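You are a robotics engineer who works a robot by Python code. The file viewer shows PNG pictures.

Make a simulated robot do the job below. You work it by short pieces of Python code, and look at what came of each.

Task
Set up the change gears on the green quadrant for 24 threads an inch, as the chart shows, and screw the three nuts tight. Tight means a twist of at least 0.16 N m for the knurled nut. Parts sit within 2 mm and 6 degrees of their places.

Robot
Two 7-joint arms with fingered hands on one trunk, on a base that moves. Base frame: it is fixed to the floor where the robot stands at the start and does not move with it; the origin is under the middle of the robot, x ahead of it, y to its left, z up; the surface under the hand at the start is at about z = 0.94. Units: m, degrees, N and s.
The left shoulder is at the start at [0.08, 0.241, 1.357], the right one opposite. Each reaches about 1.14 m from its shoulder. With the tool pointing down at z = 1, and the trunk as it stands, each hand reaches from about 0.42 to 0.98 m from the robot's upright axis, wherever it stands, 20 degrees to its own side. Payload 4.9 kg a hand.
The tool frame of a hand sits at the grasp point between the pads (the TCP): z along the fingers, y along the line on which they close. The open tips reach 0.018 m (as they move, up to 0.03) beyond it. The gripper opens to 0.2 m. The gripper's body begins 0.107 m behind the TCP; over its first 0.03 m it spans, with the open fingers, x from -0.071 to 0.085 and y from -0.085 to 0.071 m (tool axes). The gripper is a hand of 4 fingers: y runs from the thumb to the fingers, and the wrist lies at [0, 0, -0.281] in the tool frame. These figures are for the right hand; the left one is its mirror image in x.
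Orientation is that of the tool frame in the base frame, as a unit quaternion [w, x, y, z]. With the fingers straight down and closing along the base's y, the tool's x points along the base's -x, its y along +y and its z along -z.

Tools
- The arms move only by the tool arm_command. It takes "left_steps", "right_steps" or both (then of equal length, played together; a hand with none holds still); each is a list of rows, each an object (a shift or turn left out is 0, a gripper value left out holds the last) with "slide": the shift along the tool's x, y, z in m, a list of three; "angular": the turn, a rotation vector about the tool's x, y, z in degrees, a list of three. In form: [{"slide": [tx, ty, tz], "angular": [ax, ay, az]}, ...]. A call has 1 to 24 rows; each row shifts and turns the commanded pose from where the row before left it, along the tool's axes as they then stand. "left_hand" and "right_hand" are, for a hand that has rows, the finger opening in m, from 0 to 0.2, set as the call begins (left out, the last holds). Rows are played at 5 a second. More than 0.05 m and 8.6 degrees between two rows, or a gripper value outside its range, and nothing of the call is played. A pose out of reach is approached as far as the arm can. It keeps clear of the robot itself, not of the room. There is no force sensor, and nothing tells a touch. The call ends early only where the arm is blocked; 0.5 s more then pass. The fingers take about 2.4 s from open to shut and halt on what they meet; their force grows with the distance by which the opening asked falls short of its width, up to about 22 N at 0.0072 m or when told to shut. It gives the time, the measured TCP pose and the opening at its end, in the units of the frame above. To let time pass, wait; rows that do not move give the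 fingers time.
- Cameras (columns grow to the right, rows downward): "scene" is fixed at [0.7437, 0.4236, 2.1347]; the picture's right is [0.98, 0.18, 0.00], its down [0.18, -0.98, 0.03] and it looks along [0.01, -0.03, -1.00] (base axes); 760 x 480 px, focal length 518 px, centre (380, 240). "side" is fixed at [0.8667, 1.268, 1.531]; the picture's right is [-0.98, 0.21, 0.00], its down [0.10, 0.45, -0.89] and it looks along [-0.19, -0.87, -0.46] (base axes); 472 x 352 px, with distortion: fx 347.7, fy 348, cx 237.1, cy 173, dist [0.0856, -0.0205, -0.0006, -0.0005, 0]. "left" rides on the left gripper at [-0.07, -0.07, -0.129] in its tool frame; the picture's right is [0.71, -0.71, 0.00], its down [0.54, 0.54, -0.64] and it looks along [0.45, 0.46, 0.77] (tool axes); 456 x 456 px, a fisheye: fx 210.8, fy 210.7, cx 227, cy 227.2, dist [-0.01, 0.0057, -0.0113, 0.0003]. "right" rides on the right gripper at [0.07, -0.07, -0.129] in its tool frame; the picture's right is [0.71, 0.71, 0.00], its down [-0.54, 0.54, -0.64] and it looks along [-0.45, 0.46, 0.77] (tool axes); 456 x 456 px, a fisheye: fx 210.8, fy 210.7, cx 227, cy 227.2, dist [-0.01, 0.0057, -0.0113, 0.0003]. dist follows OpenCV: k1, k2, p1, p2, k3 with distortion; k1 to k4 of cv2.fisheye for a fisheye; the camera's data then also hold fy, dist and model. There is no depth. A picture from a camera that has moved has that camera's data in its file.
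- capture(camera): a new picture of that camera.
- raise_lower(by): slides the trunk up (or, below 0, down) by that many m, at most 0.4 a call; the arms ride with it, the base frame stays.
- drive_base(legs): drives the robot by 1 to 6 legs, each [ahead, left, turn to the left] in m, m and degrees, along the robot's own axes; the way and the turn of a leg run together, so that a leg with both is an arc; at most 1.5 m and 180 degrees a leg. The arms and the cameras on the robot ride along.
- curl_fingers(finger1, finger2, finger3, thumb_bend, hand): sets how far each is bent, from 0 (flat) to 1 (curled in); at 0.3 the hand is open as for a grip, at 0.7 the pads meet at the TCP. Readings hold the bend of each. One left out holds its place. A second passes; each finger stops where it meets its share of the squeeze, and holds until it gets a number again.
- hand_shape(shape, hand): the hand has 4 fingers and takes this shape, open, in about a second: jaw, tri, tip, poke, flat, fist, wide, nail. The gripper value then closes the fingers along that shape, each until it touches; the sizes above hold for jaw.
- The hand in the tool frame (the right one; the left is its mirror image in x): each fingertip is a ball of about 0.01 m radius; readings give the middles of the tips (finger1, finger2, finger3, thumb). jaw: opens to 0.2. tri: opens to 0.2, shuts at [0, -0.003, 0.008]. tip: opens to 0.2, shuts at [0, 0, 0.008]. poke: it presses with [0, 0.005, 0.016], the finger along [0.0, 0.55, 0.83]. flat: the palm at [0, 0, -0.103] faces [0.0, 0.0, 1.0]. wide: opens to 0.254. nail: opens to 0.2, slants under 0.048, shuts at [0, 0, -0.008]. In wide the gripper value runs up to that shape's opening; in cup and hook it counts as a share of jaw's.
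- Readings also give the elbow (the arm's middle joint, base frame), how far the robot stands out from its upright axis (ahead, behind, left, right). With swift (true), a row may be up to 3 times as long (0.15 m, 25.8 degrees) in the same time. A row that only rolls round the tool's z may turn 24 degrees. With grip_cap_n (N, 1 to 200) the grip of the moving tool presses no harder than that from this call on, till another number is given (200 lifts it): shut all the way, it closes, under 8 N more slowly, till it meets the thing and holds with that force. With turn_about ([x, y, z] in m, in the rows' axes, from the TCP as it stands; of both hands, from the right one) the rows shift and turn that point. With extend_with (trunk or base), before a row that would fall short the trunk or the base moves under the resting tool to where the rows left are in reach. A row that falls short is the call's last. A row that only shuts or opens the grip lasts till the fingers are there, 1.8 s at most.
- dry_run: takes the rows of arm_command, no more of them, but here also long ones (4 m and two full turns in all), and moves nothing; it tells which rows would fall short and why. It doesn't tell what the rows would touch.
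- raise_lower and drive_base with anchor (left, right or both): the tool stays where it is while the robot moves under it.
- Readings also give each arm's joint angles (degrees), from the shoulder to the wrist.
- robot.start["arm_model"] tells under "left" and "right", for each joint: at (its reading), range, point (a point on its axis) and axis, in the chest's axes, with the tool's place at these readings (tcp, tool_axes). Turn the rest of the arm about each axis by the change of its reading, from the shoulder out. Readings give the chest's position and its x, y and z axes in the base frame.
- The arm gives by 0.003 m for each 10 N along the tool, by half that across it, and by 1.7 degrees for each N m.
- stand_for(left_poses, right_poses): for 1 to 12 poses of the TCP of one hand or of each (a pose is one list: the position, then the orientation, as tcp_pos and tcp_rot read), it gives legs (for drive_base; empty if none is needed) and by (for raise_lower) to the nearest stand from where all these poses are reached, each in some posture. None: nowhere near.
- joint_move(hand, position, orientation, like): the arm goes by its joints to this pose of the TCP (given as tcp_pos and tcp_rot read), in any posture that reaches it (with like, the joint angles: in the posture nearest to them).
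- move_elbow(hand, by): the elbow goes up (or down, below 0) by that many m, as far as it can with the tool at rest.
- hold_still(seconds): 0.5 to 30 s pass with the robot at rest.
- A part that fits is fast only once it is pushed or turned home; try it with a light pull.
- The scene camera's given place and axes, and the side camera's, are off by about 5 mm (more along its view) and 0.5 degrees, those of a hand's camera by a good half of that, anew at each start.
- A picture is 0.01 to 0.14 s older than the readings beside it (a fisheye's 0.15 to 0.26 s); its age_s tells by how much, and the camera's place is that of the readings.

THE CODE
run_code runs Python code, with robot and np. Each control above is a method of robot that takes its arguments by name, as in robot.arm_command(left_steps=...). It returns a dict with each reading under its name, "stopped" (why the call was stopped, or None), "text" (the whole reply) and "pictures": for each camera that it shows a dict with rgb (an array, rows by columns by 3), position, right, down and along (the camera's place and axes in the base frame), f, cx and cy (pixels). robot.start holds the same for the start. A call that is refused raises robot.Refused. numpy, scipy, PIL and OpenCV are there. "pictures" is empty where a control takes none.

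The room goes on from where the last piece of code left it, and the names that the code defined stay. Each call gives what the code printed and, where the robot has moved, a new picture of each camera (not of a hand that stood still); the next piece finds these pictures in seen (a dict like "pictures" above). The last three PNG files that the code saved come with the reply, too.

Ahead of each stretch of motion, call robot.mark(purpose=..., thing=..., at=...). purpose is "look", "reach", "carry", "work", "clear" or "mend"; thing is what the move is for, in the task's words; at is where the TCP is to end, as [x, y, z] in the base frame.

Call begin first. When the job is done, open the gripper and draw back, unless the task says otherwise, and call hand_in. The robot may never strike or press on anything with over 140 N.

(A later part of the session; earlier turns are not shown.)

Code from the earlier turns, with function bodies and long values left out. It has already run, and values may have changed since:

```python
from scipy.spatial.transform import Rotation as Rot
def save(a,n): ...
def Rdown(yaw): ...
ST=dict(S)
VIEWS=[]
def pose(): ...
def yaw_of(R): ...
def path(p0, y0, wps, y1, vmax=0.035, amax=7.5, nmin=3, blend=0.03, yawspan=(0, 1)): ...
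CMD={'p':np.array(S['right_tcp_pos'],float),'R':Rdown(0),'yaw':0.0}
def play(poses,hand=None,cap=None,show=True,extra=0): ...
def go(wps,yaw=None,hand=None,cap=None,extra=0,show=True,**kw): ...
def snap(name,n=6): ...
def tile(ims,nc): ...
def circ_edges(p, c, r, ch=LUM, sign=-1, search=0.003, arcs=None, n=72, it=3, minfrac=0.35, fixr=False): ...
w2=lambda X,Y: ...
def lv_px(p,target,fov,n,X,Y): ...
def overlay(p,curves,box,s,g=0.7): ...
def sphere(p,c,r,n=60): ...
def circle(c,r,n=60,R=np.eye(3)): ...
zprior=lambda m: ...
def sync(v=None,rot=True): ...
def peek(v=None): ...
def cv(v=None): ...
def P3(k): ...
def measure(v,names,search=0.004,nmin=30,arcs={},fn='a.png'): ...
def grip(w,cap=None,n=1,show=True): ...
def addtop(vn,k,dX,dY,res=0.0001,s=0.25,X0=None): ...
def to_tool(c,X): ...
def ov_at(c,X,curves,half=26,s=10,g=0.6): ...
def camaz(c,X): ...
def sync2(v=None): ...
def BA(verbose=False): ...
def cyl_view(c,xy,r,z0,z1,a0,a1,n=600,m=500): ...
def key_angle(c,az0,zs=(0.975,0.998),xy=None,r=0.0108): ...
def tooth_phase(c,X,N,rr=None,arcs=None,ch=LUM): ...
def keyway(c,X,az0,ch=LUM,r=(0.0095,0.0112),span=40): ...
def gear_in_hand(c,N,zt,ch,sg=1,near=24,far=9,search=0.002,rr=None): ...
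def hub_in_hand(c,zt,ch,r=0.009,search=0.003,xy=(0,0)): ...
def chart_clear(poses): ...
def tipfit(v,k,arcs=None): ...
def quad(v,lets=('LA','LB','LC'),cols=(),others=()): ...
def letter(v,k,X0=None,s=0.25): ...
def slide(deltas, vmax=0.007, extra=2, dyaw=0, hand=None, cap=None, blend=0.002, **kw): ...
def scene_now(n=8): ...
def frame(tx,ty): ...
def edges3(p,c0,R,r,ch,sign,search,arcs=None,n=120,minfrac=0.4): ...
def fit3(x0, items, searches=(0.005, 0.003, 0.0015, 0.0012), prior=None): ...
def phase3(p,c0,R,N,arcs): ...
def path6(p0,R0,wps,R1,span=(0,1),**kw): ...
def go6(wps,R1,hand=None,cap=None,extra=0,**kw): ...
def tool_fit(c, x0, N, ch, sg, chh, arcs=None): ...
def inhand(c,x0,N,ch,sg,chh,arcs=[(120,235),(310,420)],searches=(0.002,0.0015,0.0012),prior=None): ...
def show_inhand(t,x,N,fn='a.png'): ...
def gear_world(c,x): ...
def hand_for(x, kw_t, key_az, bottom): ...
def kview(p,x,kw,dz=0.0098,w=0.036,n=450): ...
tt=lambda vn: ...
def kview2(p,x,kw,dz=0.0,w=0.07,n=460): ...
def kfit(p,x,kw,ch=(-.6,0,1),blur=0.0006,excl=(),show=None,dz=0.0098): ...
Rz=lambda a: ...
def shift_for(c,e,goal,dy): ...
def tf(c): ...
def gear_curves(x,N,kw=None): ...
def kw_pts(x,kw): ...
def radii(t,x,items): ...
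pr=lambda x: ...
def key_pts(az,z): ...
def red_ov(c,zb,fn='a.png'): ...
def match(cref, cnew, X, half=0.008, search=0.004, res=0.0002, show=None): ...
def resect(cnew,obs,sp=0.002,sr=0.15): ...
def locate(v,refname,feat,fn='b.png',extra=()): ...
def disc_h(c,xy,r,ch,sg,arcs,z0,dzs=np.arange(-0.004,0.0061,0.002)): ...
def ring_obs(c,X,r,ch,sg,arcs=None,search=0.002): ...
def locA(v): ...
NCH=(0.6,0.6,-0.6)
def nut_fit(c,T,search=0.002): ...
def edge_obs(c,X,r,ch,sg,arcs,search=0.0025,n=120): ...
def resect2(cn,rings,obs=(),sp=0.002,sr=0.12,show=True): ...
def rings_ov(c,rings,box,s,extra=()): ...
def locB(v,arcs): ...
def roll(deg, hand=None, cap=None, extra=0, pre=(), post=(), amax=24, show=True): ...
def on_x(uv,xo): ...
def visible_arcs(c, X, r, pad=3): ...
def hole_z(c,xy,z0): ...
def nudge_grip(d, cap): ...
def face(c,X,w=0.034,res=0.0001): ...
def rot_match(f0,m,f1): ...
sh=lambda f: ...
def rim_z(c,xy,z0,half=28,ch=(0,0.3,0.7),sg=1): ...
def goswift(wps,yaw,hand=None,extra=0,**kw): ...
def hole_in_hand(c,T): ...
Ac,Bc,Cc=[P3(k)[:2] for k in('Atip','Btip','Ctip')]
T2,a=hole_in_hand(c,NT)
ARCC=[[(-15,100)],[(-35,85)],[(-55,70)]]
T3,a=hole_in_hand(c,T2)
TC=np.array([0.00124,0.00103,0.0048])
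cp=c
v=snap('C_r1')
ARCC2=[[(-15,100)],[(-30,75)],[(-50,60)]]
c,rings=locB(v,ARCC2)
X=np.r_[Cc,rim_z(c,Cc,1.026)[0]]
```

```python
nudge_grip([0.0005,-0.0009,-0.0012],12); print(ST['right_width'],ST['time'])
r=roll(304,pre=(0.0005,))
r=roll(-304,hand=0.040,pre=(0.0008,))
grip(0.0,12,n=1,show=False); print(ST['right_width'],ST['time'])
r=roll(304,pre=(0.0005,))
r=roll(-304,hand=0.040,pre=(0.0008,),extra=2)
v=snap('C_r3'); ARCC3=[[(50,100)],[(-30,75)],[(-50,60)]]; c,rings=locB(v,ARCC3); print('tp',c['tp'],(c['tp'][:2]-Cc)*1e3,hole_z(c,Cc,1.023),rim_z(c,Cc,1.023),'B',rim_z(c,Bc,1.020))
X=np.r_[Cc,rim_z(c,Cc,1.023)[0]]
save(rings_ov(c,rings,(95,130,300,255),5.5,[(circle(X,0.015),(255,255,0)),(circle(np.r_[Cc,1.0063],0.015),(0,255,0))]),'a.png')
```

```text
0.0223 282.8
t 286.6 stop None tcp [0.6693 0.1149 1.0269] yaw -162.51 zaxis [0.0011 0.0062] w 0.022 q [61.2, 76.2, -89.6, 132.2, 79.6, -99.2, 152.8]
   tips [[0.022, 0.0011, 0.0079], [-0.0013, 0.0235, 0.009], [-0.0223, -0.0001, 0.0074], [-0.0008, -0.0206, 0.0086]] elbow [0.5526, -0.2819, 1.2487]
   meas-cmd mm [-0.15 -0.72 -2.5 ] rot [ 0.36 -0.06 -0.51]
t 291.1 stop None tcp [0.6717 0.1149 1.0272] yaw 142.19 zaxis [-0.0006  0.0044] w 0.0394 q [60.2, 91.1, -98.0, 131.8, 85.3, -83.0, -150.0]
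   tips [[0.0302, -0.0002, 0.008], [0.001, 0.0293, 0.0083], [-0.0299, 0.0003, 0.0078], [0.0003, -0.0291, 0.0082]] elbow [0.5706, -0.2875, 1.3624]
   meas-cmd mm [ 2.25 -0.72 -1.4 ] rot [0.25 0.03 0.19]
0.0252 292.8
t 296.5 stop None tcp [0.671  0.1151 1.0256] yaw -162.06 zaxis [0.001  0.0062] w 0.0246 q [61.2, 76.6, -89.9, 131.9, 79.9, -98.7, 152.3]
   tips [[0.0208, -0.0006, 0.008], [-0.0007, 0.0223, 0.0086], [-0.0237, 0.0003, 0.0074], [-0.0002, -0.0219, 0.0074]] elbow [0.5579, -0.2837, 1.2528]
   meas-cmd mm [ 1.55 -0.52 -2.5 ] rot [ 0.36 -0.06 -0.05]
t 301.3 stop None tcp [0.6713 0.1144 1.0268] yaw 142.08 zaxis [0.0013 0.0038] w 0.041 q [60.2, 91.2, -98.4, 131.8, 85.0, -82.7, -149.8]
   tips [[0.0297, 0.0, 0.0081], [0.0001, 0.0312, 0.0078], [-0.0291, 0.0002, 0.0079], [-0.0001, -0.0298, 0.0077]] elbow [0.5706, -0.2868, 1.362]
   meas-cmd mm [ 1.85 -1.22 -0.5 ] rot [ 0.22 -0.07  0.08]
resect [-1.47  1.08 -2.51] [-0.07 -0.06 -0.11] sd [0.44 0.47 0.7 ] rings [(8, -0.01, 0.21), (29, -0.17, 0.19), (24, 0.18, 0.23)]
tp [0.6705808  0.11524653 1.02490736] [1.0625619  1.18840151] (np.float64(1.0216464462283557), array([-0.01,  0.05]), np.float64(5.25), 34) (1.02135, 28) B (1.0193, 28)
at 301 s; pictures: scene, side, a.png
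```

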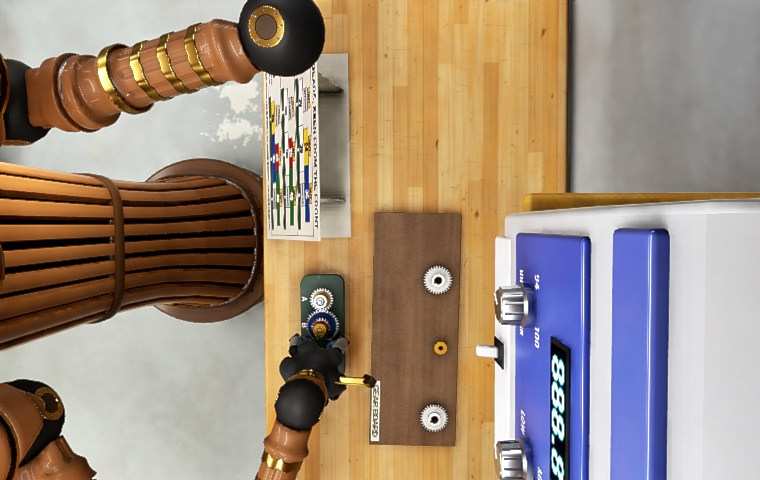

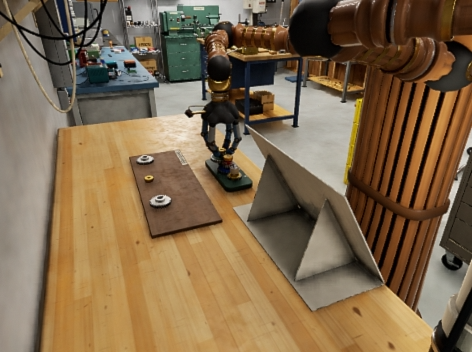

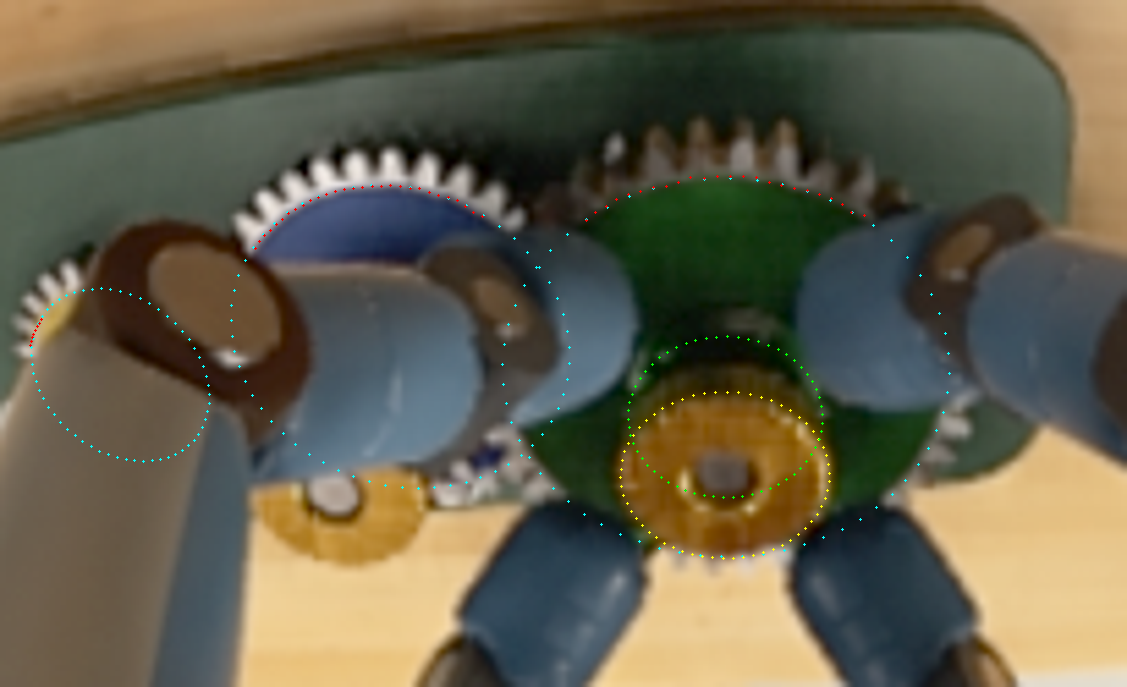

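```python
nudge_grip([-0.0007,-0.0007,0.0],12); print(ST['right_width'],ST['time'])
r=roll(304,pre=(0.0005,))
r=roll(-304,hand=0.040,pre=(0.0006,),extra=2)
v=snap('C_r4'); c,rings=locB(v,ARCC3); print('tp',c['tp'],(c['tp'][:2]-Cc)*1e3,hole_z(c,Cc,1.021),rim_z(c,Cc,1.021),'B',rim_z(c,Bc,1.020),hole_z(c,Bc,1.020))
X=np.r_[Cc,rim_z(c,Cc,1.021)[0]]
save(rings_ov(c,rings,(95,130,300,255),5.5,[(circle(X,0.015),(255,255,0)),(circle(np.r_[Cc,1.0063],0.015),(0,255,0))]),'a.png')
```

```text
0.0261 302.6
t 306.3 stop None tcp [0.6695 0.1154 1.0254] yaw -162.39 zaxis [0.0017 0.0023] w 0.026 q [61.4, 76.6, -91.1, 131.9, 79.0, -97.9, 152.5]
   tips [[0.021, -0.0008, 0.0082], [-0.0011, 0.0218, 0.0079], [-0.0226, -0.0011, 0.0079], [0.0001, -0.0224, 0.0066]] elbow [0.5575, -0.2818, 1.2575]
   meas-cmd mm [ 0.75  0.48 -1.4 ] rot [ 0.13 -0.1  -0.39]
t 311.1 stop None tcp [0.6707 0.1151 1.0254] yaw 141.93 zaxis [0.0032 0.0031] w 0.0407 q [60.0, 92.7, -99.1, 132.1, 85.6, -81.2, -149.4]
   tips [[0.0288, 0.0008, 0.0086], [-0.0003, 0.0294, 0.0084], [-0.03, 0.0, 0.0075], [0.0006, -0.0282, 0.0089]] elbow [0.572, -0.287, 1.3747]
   meas-cmd mm [ 1.95  0.18 -0.8 ] rot [ 0.18 -0.18 -0.07]
resect [-0.44 -0.56 -2.12] [-0.03 -0.02 -0.01] sd [0.43 0.46 0.67] rings [(10, -0.01, 0.1), (29, -0.04, 0.14), (23, 0.02, 0.2)]
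tp [0.66885984 0.11404433 1.0237097 ] [-0.65840294 -0.01380575] (np.float64(1.0205732479473688), array([-0.01,  0.11]), np.float64(5.12), 37) (1.02205, 22) B (1.01945, 27) (np.float64(1.0207168988782438), array([-0.11, -0.26]), np.float64(5.27), 28)
at 311 s; pictures: scene, side, a.png
```

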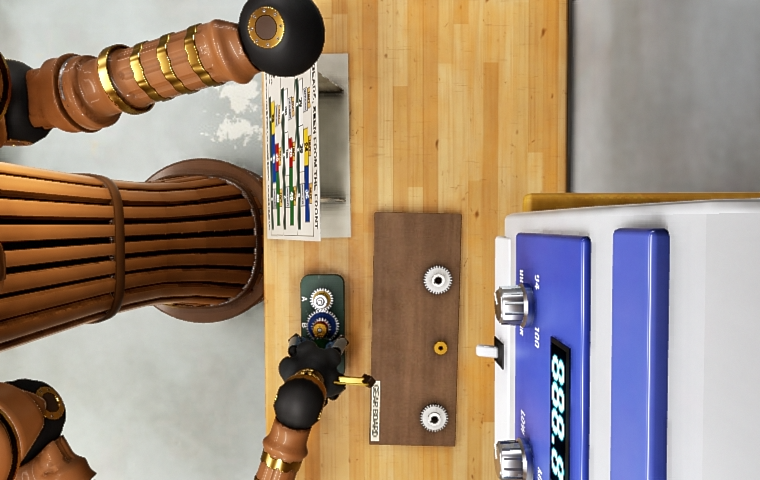

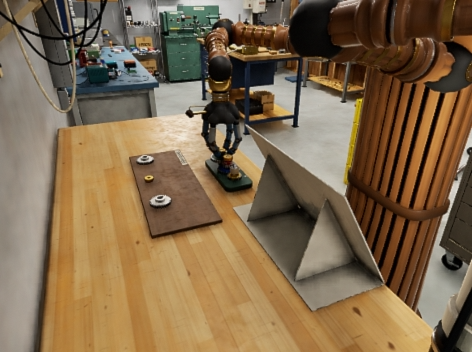

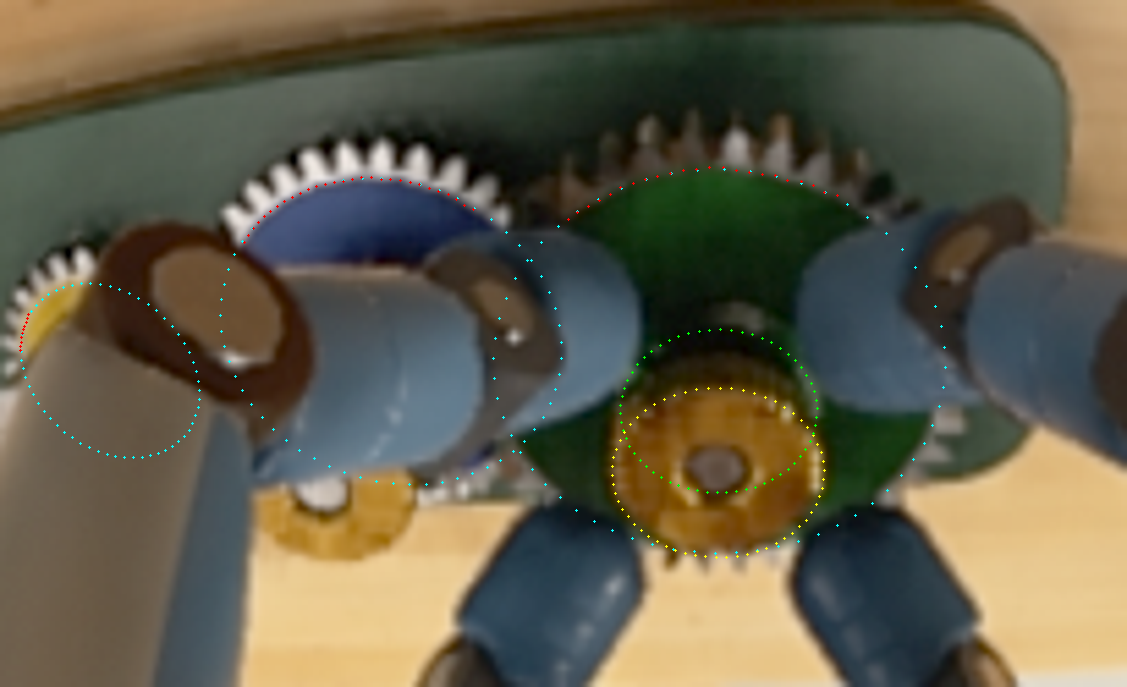

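```python
def twist():
    T=np.array(ST['right_fingertips'])[:,:2]*1e3; nom=np.array([[1,0],[0,1],[-1,0],[0,-1]]); tan=np.stack([-nom[:,1],nom[:,0]],1)
    tg=(T*tan).sum(1); rd=(T*nom).sum(1)
    lag=np.degrees(Rot.from_matrix(pose()[1]@CMD['R'].T).as_rotvec())[2]
    print('t',ST['time'],'yaw',CMD['yaw'],'J7',ST['right_joint angles'][6],'tangential',np.round(tg,1),'mean',round(tg.mean(),2),'radial',np.round(rd,1),'lag',round(lag,2),'dp',np.round((pose()[0]-CMD['p'])*1e3,1))
    return tg
nudge_grip([0.0002,0,0.0002],200); twist(); tot=0
for a in (90,38,38,38,38,38):
    roll(a,show=False); tot+=a; tg=twist(); snap('C_f%d'%tot,3)
    if abs(tg.mean())>1.5 or np.abs(tg).max()>3.5: break
print(tot)
ims=[overlay(cv(w),[],(170,160,290,270),4,0.6) for w in VIEWS if w['name'].startswith('C_f')]
save(tile(ims,3),'a.png')
```

```text
t 312.7 yaw 142 J7 -149.3 tangential [-0.3  1.3  0.6 -0.1] mean 0.38 radial [21.3 21.8 21.  21.2] lag -0.17 dp [ 1.   0.3 -2. ]
t 314.2 yaw 52 J7 -59.1 tangential [-0.1 -1.  -0.3 -0.1] mean -0.38 radial [22.  21.8 21.4 21.2] lag -0.41 dp [ 1.4 -0.2 -2.1]
t 315.3 yaw 14 J7 -21.4 tangential [-0.1  0.1 -0.3 -0.1] mean -0.1 radial [22.  22.1 20.7 21.2] lag -0.56 dp [ 0.5  0.1 -2.7]
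t 316.2 yaw -24 J7 16.3 tangential [-0.1  0.1 -0.3 -0.1] mean -0.1 radial [22.  22.1 20.7 21.2] lag -0.37 dp [ 0.4 -0.2 -2.8]
t 317.1 yaw -62 J7 54.0 tangential [-0.1  0.1 -0.3 -0.1] mean -0.1 radial [22.  22.1 20.7 21.2] lag -0.42 dp [ 0.1 -0.1 -3. ]
t 318.1 yaw -100 J7 91.1 tangential [-5.  -3.7 -5.4 -0.1] mean -3.55 radial [20.1 20.5 21.1 21.2] lag 0.18 dp [ 0.  -0.7 -2.6]
242
at 318 s; pictures: scene, right, side, a.png
```

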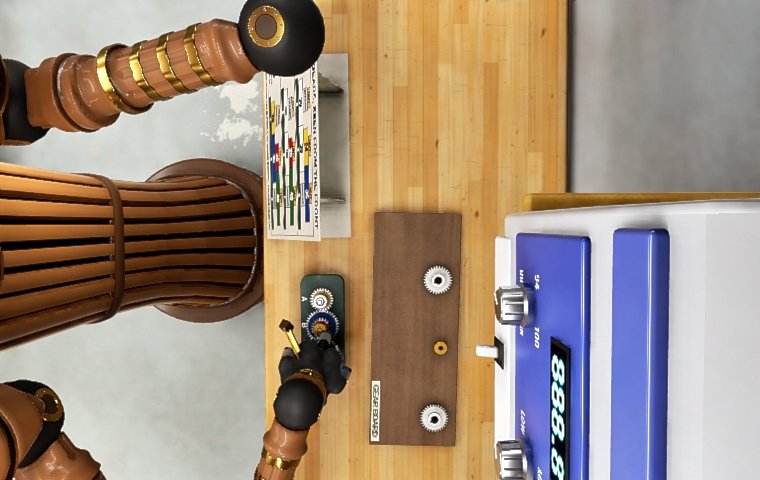

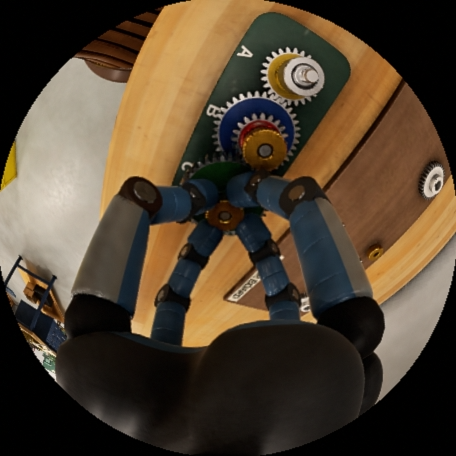

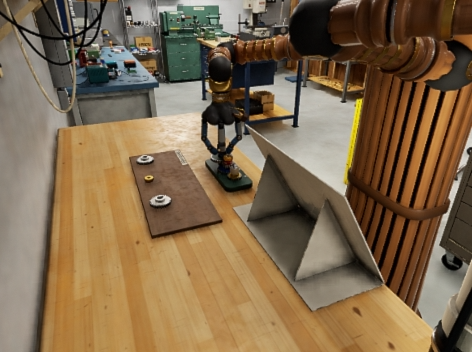

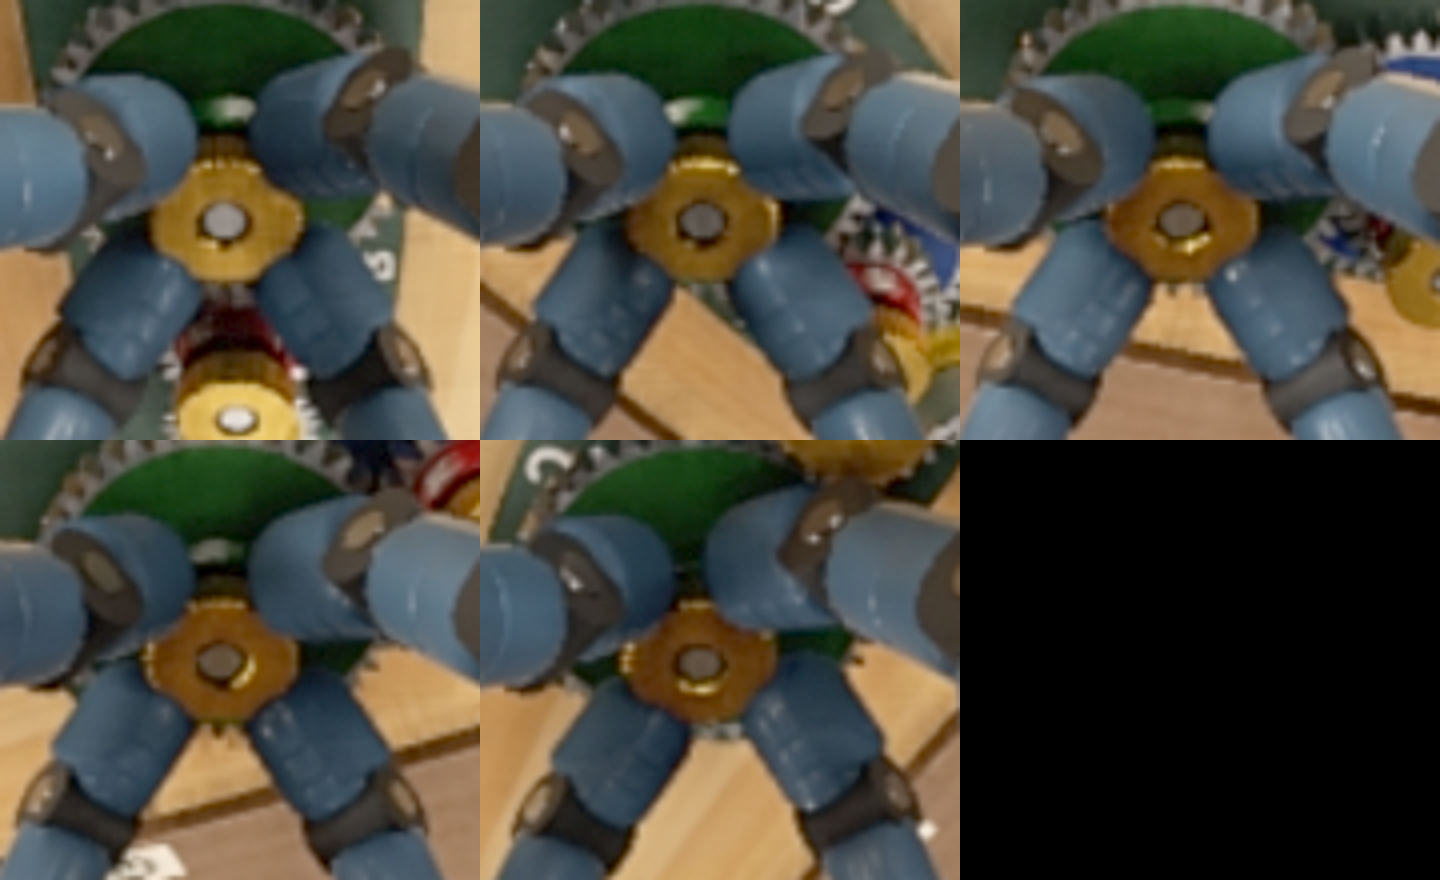

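```python
roll(20,show=False); tg=twist(); v=snap('C_f262',4)
save(overlay(cv(v),[],(150,100,330,280),4,0.6),'a.png')
```

```text
t 319.0 yaw -120 J7 110.8 tangential [ 8.1  2.9 16.9 -0.3] mean 6.9 radial [10.9 24.2 10.9 17.7] lag 0.67 dp [1.1 7.7 1. ]
at 319 s; pictures: scene, right, left, side, a.png
```

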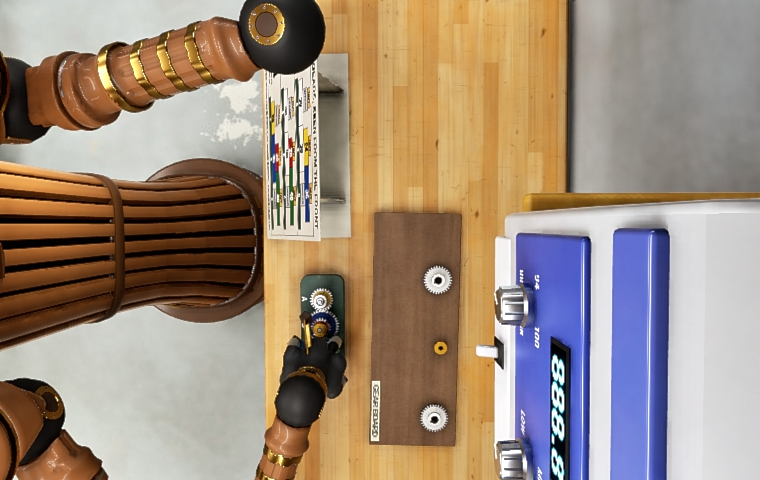

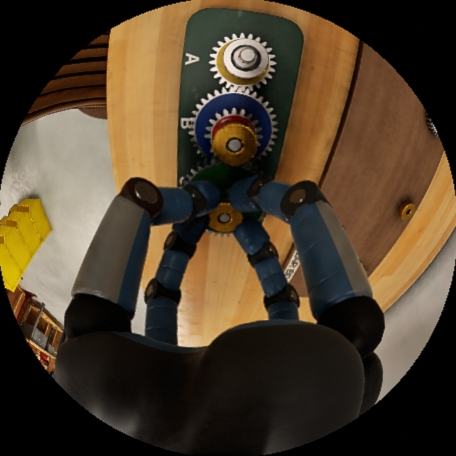

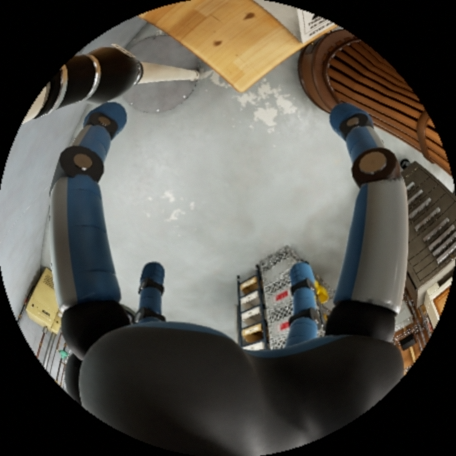

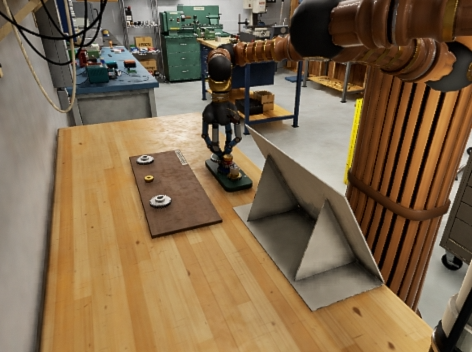

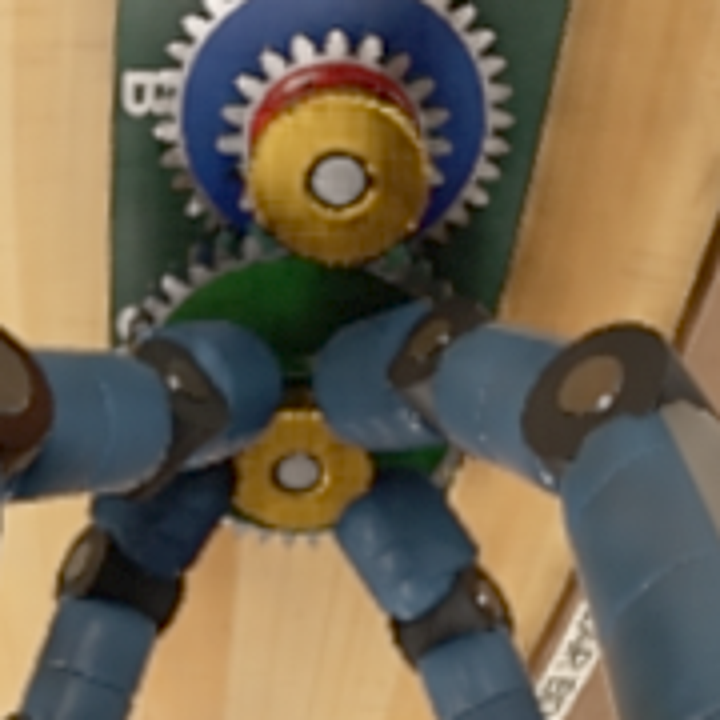

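```python
robot.mark(purpose='clear',thing='knurled nut on stud C',at=[Cc[0],Cc[1],1.055])
r=grip(0.042,None,n=1)
assert ST['right_width']>0.038 and np.abs(twist()).max()<2.5
p=CMD['p'].copy(); R0=CMD['R'].copy()
r=play([(p+np.array([0,0,dz]),R0) for dz in (0.003,0.010,0.018,0.023)],extra=1)
v=snap('C_done',4); c=cv(v)
c,rings=locB(v,[[(0,200)],[(0,200)],[(240,320)]]); print(c['tp'],'C',hole_z(c,Cc,1.0205),'B',hole_z(c,Bc,1.0205))
save(rings_ov(c,rings,(150,10,320,250),4,[(circle(np.r_[q,1.0198],0.015),(255,255,0)) for q in(Bc,Cc)]),'b.png')
CMD['p']=c['tp'].copy(); p=CMD['p'].copy(); N3=P3('n3')
robot.mark(purpose='reach',thing='third knurled nut',at=[N3[0],N3[1],0.9715])
r=goswift([[p[0]+0.02,p[1]+0.004,1.056],[N3[0]-0.02,N3[1]-0.004,1.04],[N3[0],N3[1],1.003]],80,vmax=0.03,amax=18,blend=0.03,yawspan=(0.05,0.95))
r=go([[N3[0],N3[1],0.991]],80,vmax=0.008,extra=2,nmin=2)
v=snap('over_n3'); measure(v,['n3','w1','w2'],fn='a.png'); BA(); c=cv(v)
print(c['tp'],yaw_of(c['TR']),c['TR'][:,2],'n3 in tool',to_tool(c,P3('n3'))*1e3, (P3('n3')-c['tp'])*1e3, ST['right_width'])
```

```text
t 321.1 stop None tcp [0.67   0.1141 1.0243] yaw -120.00 zaxis [0.0025 0.0037] w 0.0426 q [61.5, 79.9, -92.7, 132.1, 80.5, -94.4, 110.8]
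   tips [[0.0305, -0.0005, 0.0083], [0.0005, 0.0309, 0.0078], [-0.031, 0.0004, 0.0078], [-0.0006, -0.031, 0.0084]] elbow [0.5562, -0.2881, 1.2797]
t 321.1 yaw -120 J7 110.8 tangential [-0.5 -0.5 -0.4 -0.6] mean -0.5 radial [30.5 30.9 31.  31. ] lag 0.0 dp [ 1.  -0.8 -2.1]
t 322.4 stop None tcp [0.6704 0.114  1.0471] yaw -120.00 zaxis [0.0007 0.0027] w 0.0426 q [61.1, 81.1, -89.8, 132.4, 83.3, -95.7, 111.3]
   tips [[0.0305, -0.0005, 0.0083], [0.0005, 0.0309, 0.0078], [-0.031, 0.0004, 0.0078], [-0.0006, -0.031, 0.0084]] elbow [0.5579, -0.2885, 1.295]
   meas-cmd mm [ 1.45 -0.92 -2.3 ] rot [ 0.16 -0.04  0.  ]
resect [-1.69 -0.49 -0.01] [-0.02  0.01  0.1 ] sd [0.43 0.45 0.36] rings [(29, 0.16, 0.3), (67, -0.1, 0.14), (27, 0.25, 0.88)]
[0.66942934 0.11479697 1.04739941] C (np.float64(1.0201808143156945), array([-0.49, -0.13]), np.float64(5.71), 32) B (np.float64(1.0193377557949226), array([-0.65, -0.24]), np.float64(5.55), 48)
t 325.7 stop None tcp [0.933  0.1697 1.0046] yaw 80.02 zaxis [0.0002 0.0028] w 0.0426 q [39.1, 84.6, -92.9, 83.9, 84.8, -86.2, -114.6]
   tips [[0.0305, -0.0005, 0.0083], [0.0005, 0.0309, 0.0078], [-0.031, 0.0004, 0.0078], [-0.0006, -0.031, 0.0084]] elbow [0.6602, -0.1522, 1.3171]
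   rows 15 meas-cmd mm [ 0.59 -0.22  1.6 ] rot [ 0.16 -0.01  0.02]
t 326.6 stop None tcp [0.9338 0.1692 0.9922] yaw 79.86 zaxis [0.0018 0.0041] w 0.0426 q [39.0, 84.5, -94.2, 83.6, 84.8, -84.8, -114.5]
   tips [[0.0305, -0.0005, 0.0083], [0.0005, 0.0309, 0.0078], [-0.031, 0.0004, 0.0078], [-0.0006, -0.031, 0.0084]] elbow [0.6633, -0.1483, 1.3131]
   meas-cmd mm [ 1.39 -0.72  1.2 ] rot [ 0.24 -0.1  -0.14]
n3 d [0.2 0.7] r 14.9 65 0.26 True
w1 d [0.5 2.6] r 9.1 32 0.15 True
w2 d [-0.1  0.5] r 9.1 67 0.13 True
mount mm [ 1.34  0.29 -0.13] deg [-0.13 -0.02 -0.37] sd [0.22 0.23 0.5 ] [0.04 0.04 0.05] rms 0.52
  over_n2 [-0.93  0.32  0.57] [-0.04  0.01  0.04]
  grip_n2 [-0.7   1.21  0.36] [ 0.01 -0.    0.  ]
  over_n3 [-0.22 -0.55 -0.27] [-0.03 -0.    0.09]
big red_down LA [0.97 0.35]
[0.93303459 0.16877031 0.99216242] 79.9084892694957 [-4.01331470e-04  4.49628529e-03 -9.99989811e-01] n3 in tool [-0.92793988  0.75715827 25.45850497] [ -0.59306897   1.16070988 -25.45330741] 0.0426
at 327 s; pictures: scene, right, side, b.png, a.png
```

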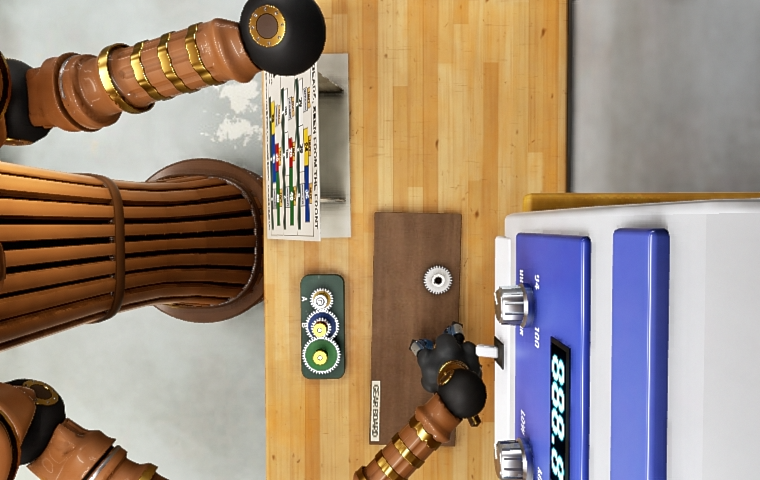

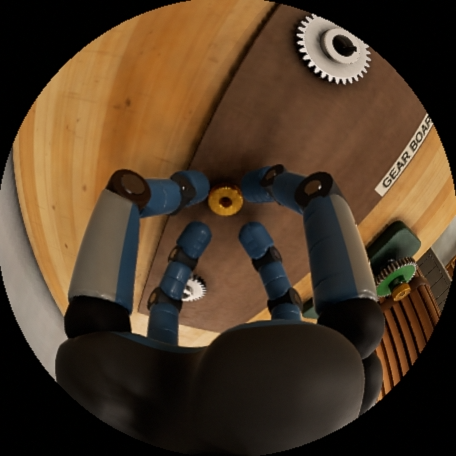

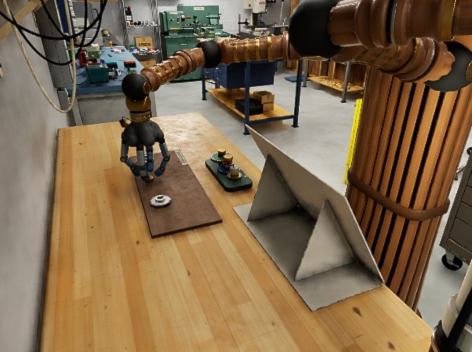

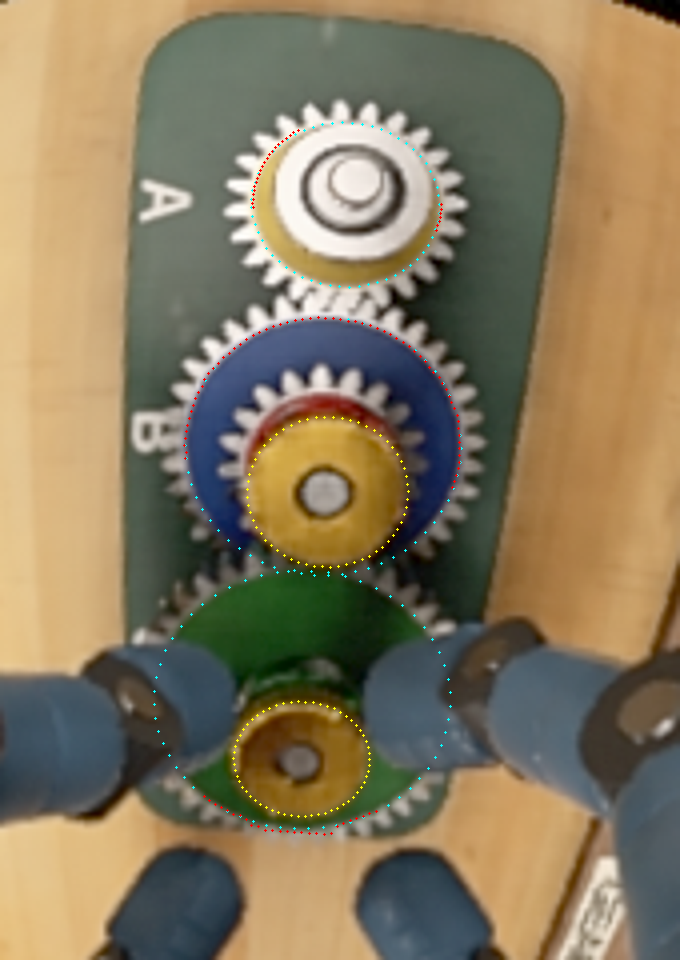

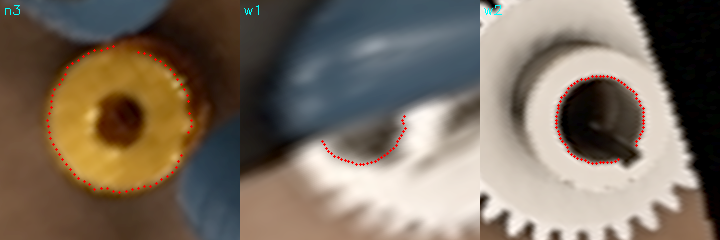

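```python
r=slide([[-0.0007,0.001,-0.008],[-0.0007,0.001,-0.0207]],vmax=0.008,extra=1)
r=grip(0.0,10,n=1)
v=snap('grip_n3'); measure(v,['w2'],fn=None); BA(); c=cv(v)
res=circ_edges(c,P3('n3'),0.015,NCH,-1,search=0.003); print((res['c']-P3('n3'))*1e3,res['r'],res['n'])
NT=to_tool(c,res['c']); print(c['tp'],'nut in tool',NT*1e3,ST['right_width'],c['TR'][:,2])
assert np.abs(NT[:2]).max()<0.002 and NT[2]<0.0056
CMD['p']=c['tp'].copy(); p=CMD['p'].copy(); R0=CMD['R'].copy()
Ac,Bc,Cc=[P3(k)[:2] for k in('Atip','Btip','Ctip')]
robot.mark(purpose='carry',thing='knurled nut onto stud A',at=[Ac[0],Ac[1],1.03])
r=play([(p+np.array([0,0,dz]),R0) for dz in (0.0,0.0,0.002,0.008,0.016,0.023,0.026)],show=False)
v=snap('lift_n3',3); c=cv(v); VIEWS.pop(); T2,a=hole_in_hand(c,NT); print(NT*1e3,T2*1e3,a['r'],a['n'],ST['right_width'],ST['right_fingertips'])
X=c['tp']+c['TR']@T2; save(ov_at(c,X,[(circle(X,0.015),(255,0,0)),(circle(X,0.005,24),(255,0,0))],40,8,0.5),'b.png')
assert np.linalg.norm(T2-NT)<0.0018 and ST['right_width']>0.021
YA=160; tgt=np.r_[Ac-(Rdown(YA)@np.array([0.0006,0.0005,0]))[:2],1.045]
wps=[[p[0]-0.004,p[1]+0.001,1.05],[tgt[0],tgt[1],1.058],tgt]
print(chart_clear(path(CMD['p'],CMD['yaw'],wps,YA)))
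r=go(wps,YA,extra=2,vmax=0.032,blend=0.03,yawspan=(0.1,0.92))
v=snap('nut_aboveA'); c=cv(v); X=c['tp']+c['TR']@T2
cur=[(circle(X,0.015),(255,0,0)),(circle(np.r_[Cc,1.0199],0.015),(0,255,255)),(circle(np.r_[Bc,1.0199],0.015),(0,255,255)),(circle(np.r_[Ac,1.0199],0.005),(0,255,255)),(circle(np.r_[Ac,0.9765],0.0204),(0,255,255)),(circle(np.r_[Bc,0.9765],0.0323),(0,255,255)),(circle(np.r_[Cc,0.9965],0.0364),(0,255,255))]
save(overlay(c,cur,(150,120,390,280),5,0.6),'a.png')
```

```text
t 327.8 stop None tcp [0.9337 0.1705 0.9721] yaw 79.86 zaxis [0.0018 0.0041] w 0.0426 q [38.8, 82.9, -94.9, 83.2, 83.4, -83.9, -114.4]
   tips [[0.0305, -0.0005, 0.0083], [0.0005, 0.0309, 0.0078], [-0.031, 0.0004, 0.0078], [-0.0006, -0.031, 0.0084]] elbow [0.6571, -0.1457, 1.3026]
   meas-cmd mm [ 1.99 -0.42  1.8 ] rot [ 0.24 -0.1  -0.14]
t 329.3 stop None tcp [0.9339 0.1702 0.9718] yaw 79.86 zaxis [0.0018 0.0041] w 0.026 q [38.8, 82.9, -94.9, 83.2, 83.3, -83.9, -114.5]
   tips [[0.0218, 0.0001, 0.0083], [-0.0004, 0.0221, 0.0082], [-0.0222, 0.0001, 0.0068], [-0.0001, -0.0212, 0.0076]] elbow [0.6572, -0.1479, 1.3007]
w2 d [-0.6 -1.2] r 9.2 40 0.11 True
mount mm [ 1.33  0.29 -0.13] deg [-0.13 -0.02 -0.37] sd [0.22 0.23 0.5 ] [0.04 0.04 0.05] rms 0.52
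  grip_n2 [-0.72  1.18  0.37] [ 0.01 -0.    0.  ]
  over_n3 [-0.24 -0.59 -0.23] [-0.03 -0.    0.09]
  grip_n3 [ 0.35  0.61 -0.49] [0.02 0.   0.01]
big red_down LA [0.97 0.35]
[-0.59819634  0.6214779   0.        ] 0.014640733303856348 42
[0.93210956 0.17049729 0.97164034] nut in tool [0.03299607 0.28105922 4.91107609] 0.026 [-9.15032584e-04  3.75590403e-03 -9.99992528e-01]
[0.03299607 0.28105922 4.91107609] [-0.74220168  0.67993629  4.91443227] 0.005567253962028091 42 0.026 [[0.0218, 0.0001, 0.0083], [-0.0004, 0.0221, 0.0082], [-0.0222, 0.0001, 0.0068], [-0.0001, -0.0212, 0.0076]]
{'cam': np.float64(0.111), 'palm': np.float64(0.054), 'pinch': np.float64(0.084), 'spare': np.float64(0.042)}
t 334.9 stop None tcp [0.6468 0.2326 1.044 ] yaw 159.85 zaxis [ 0.0039 -0.0007] w 0.0259 q [43.8, 87.9, -94.0, 129.7, 85.4, -88.2, -153.5]
   tips [[0.0218, 0.0001, 0.0083], [0.0, 0.0221, 0.0066], [-0.022, -0.0002, 0.0078], [-0.0001, -0.0212, 0.0076]] elbow [0.6444, -0.1859, 1.3409]
   meas-cmd mm [ 0.45 -0.75 -1.  ] rot [-0.04 -0.23 -0.15]
at 335 s; pictures: scene, right, side, b.png, a.png
```

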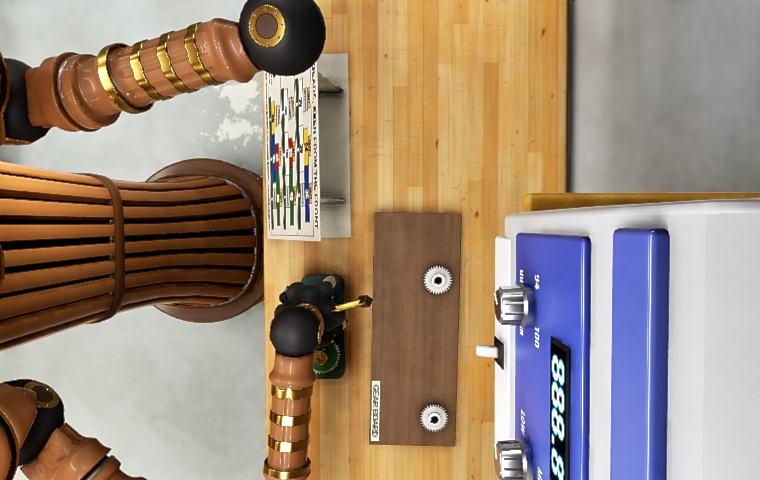

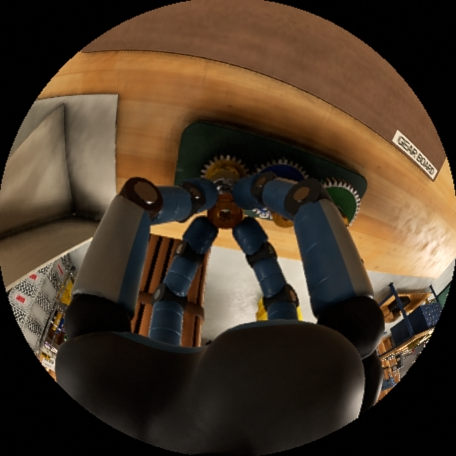

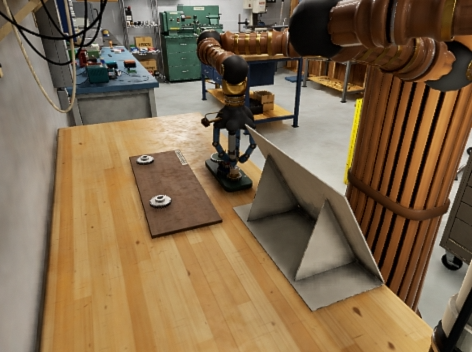

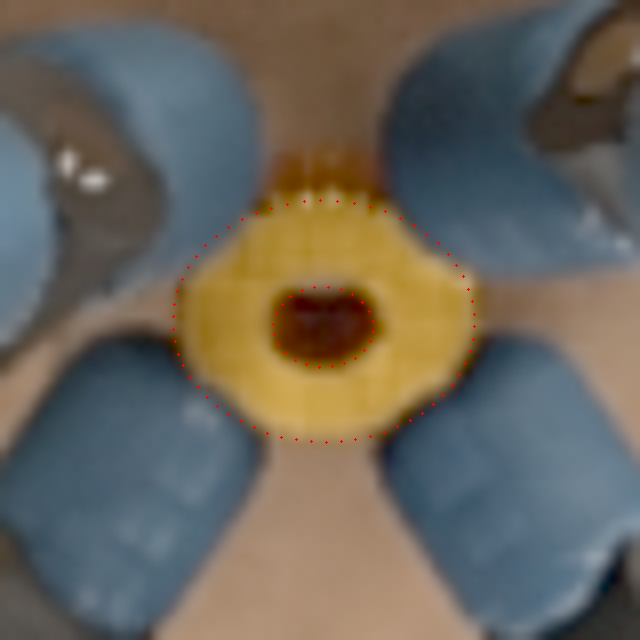

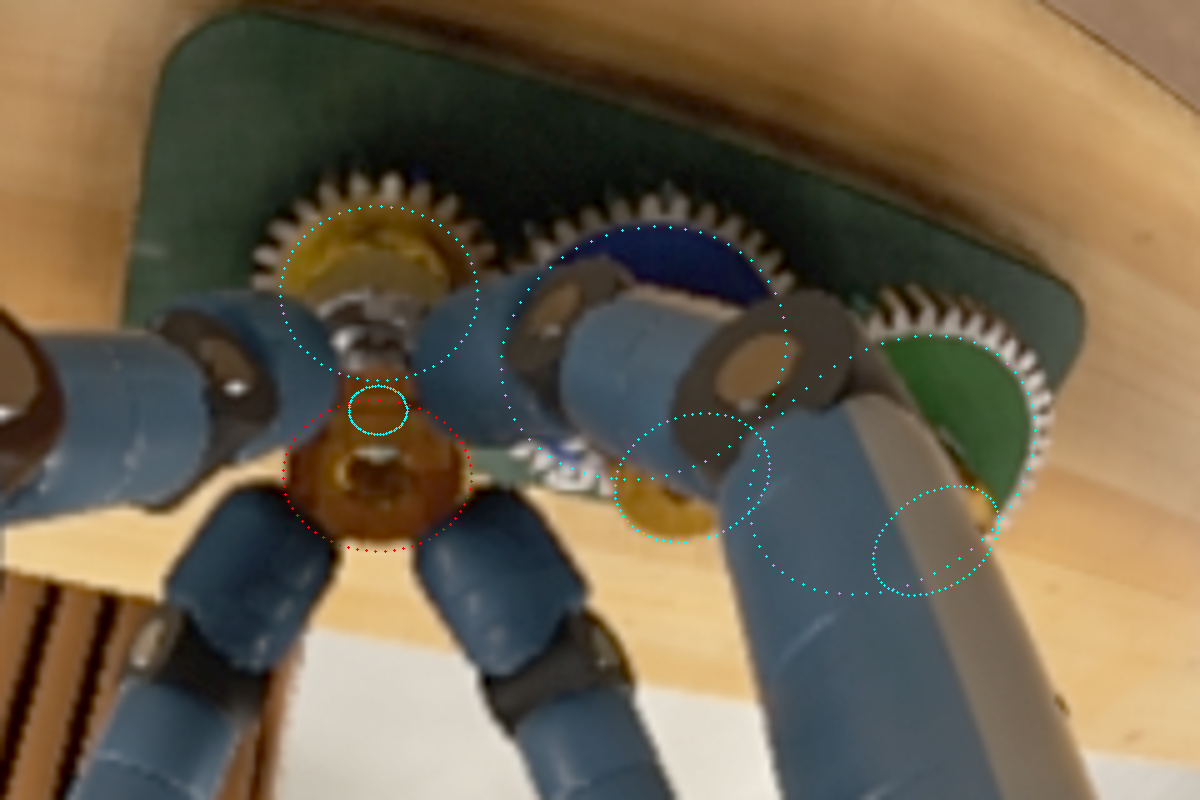

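```python
ARCA=[[(-45,100)],[(-35,50)],[(-70,25)]]
c,rings=locB(v,ARCA); TA=np.array([-0.0004,0.0001,0.0049]); X=c['tp']+c['TR']@TA
off=X[:2]-Ac; print('tp',c['tp'],'nut off',off*1e3,c['TR'][:,2])
save(rings_ov(c,rings,(180,135,375,250),6,[(circle(X,0.015),(255,255,0)),(circle(X,0.005,24),(255,255,0)),(circle(np.r_[Ac,1.0063],0.009),(0,255,0)),(circle(np.r_[Bc,1.0199],0.015,30),(0,255,0))]),'b.png')
assert np.linalg.norm(off)<0.0035
cp=c; s=-off+np.array([-0.0001,0]); dz=1.0345-c['tp'][2]
r=slide([[s[0],s[1],-0.002],[s[0],s[1],dz]],vmax=0.003,extra=2,blend=0.001)
v=snap('nut_onA'); c,rings=locB(v,ARCA); X=c['tp']+c['TR']@TA
print('tp',c['tp'],'d',(c['tp']-cp['tp'])*1e3,'asked',s*1e3,dz*1e3,'nut off',(X[:2]-Ac)*1e3,c['TR'][:,2],hole_z(c,Ac,1.029))
save(rings_ov(c,rings,(170,150,280,250),8,[(circle(X,0.015),(255,255,0)),(circle(X,0.005,24),(255,255,0)),(circle(np.r_[Ac,1.0063],0.015),(0,255,0))]),'a.png')
```

```text
resect [-0.39 -0.91  0.54] [0.07 0.04 0.16] sd [0.46 0.46 0.54] rings [(36, 0.26, 0.74), (28, -0.08, 0.18), (32, -0.08, 0.57)]
tp [0.64610772 0.23155017 1.04364468] nut off [-1.03684971 -1.08058622] [ 1.26122858e-03 -2.73707345e-04 -9.99999167e-01]
t 336.8 stop None tcp [0.6472 0.2338 1.0357] yaw 159.85 zaxis [ 0.0039 -0.0007] w 0.0263 q [43.6, 87.4, -94.8, 129.2, 84.5, -87.9, -153.6]
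   tips [[0.0218, 0.0001, 0.0083], [-0.0001, 0.0226, 0.0079], [-0.022, -0.0002, 0.0078], [0.0004, -0.0204, 0.0086]] elbow [0.645, -0.184, 1.3343]
   meas-cmd mm [-0.08 -0.63 -0.16] rot [-0.04 -0.23 -0.15]
resect [-0.75 -1.34  0.33] [0.05 0.05 0.13] sd [0.46 0.45 0.55] rings [(34, 0.73, 0.87), (24, 0.04, 0.22), (32, -0.08, 0.65)]
tp [0.64698735 0.2329486  1.03512483] d [ 0.87962158  1.39842827 -8.51985983] asked [0.93684971 1.08058622] -9.14468484448272 nut off [-0.1462037   0.31905016] [ 3.49959247e-03 -1.34402199e-04 -9.99993867e-01] (np.float64(1.0302432699225996), array([ 0.02, -0.05]), np.float64(4.86), 29)
at 337 s; pictures: scene, right, side, b.png, a.png
```

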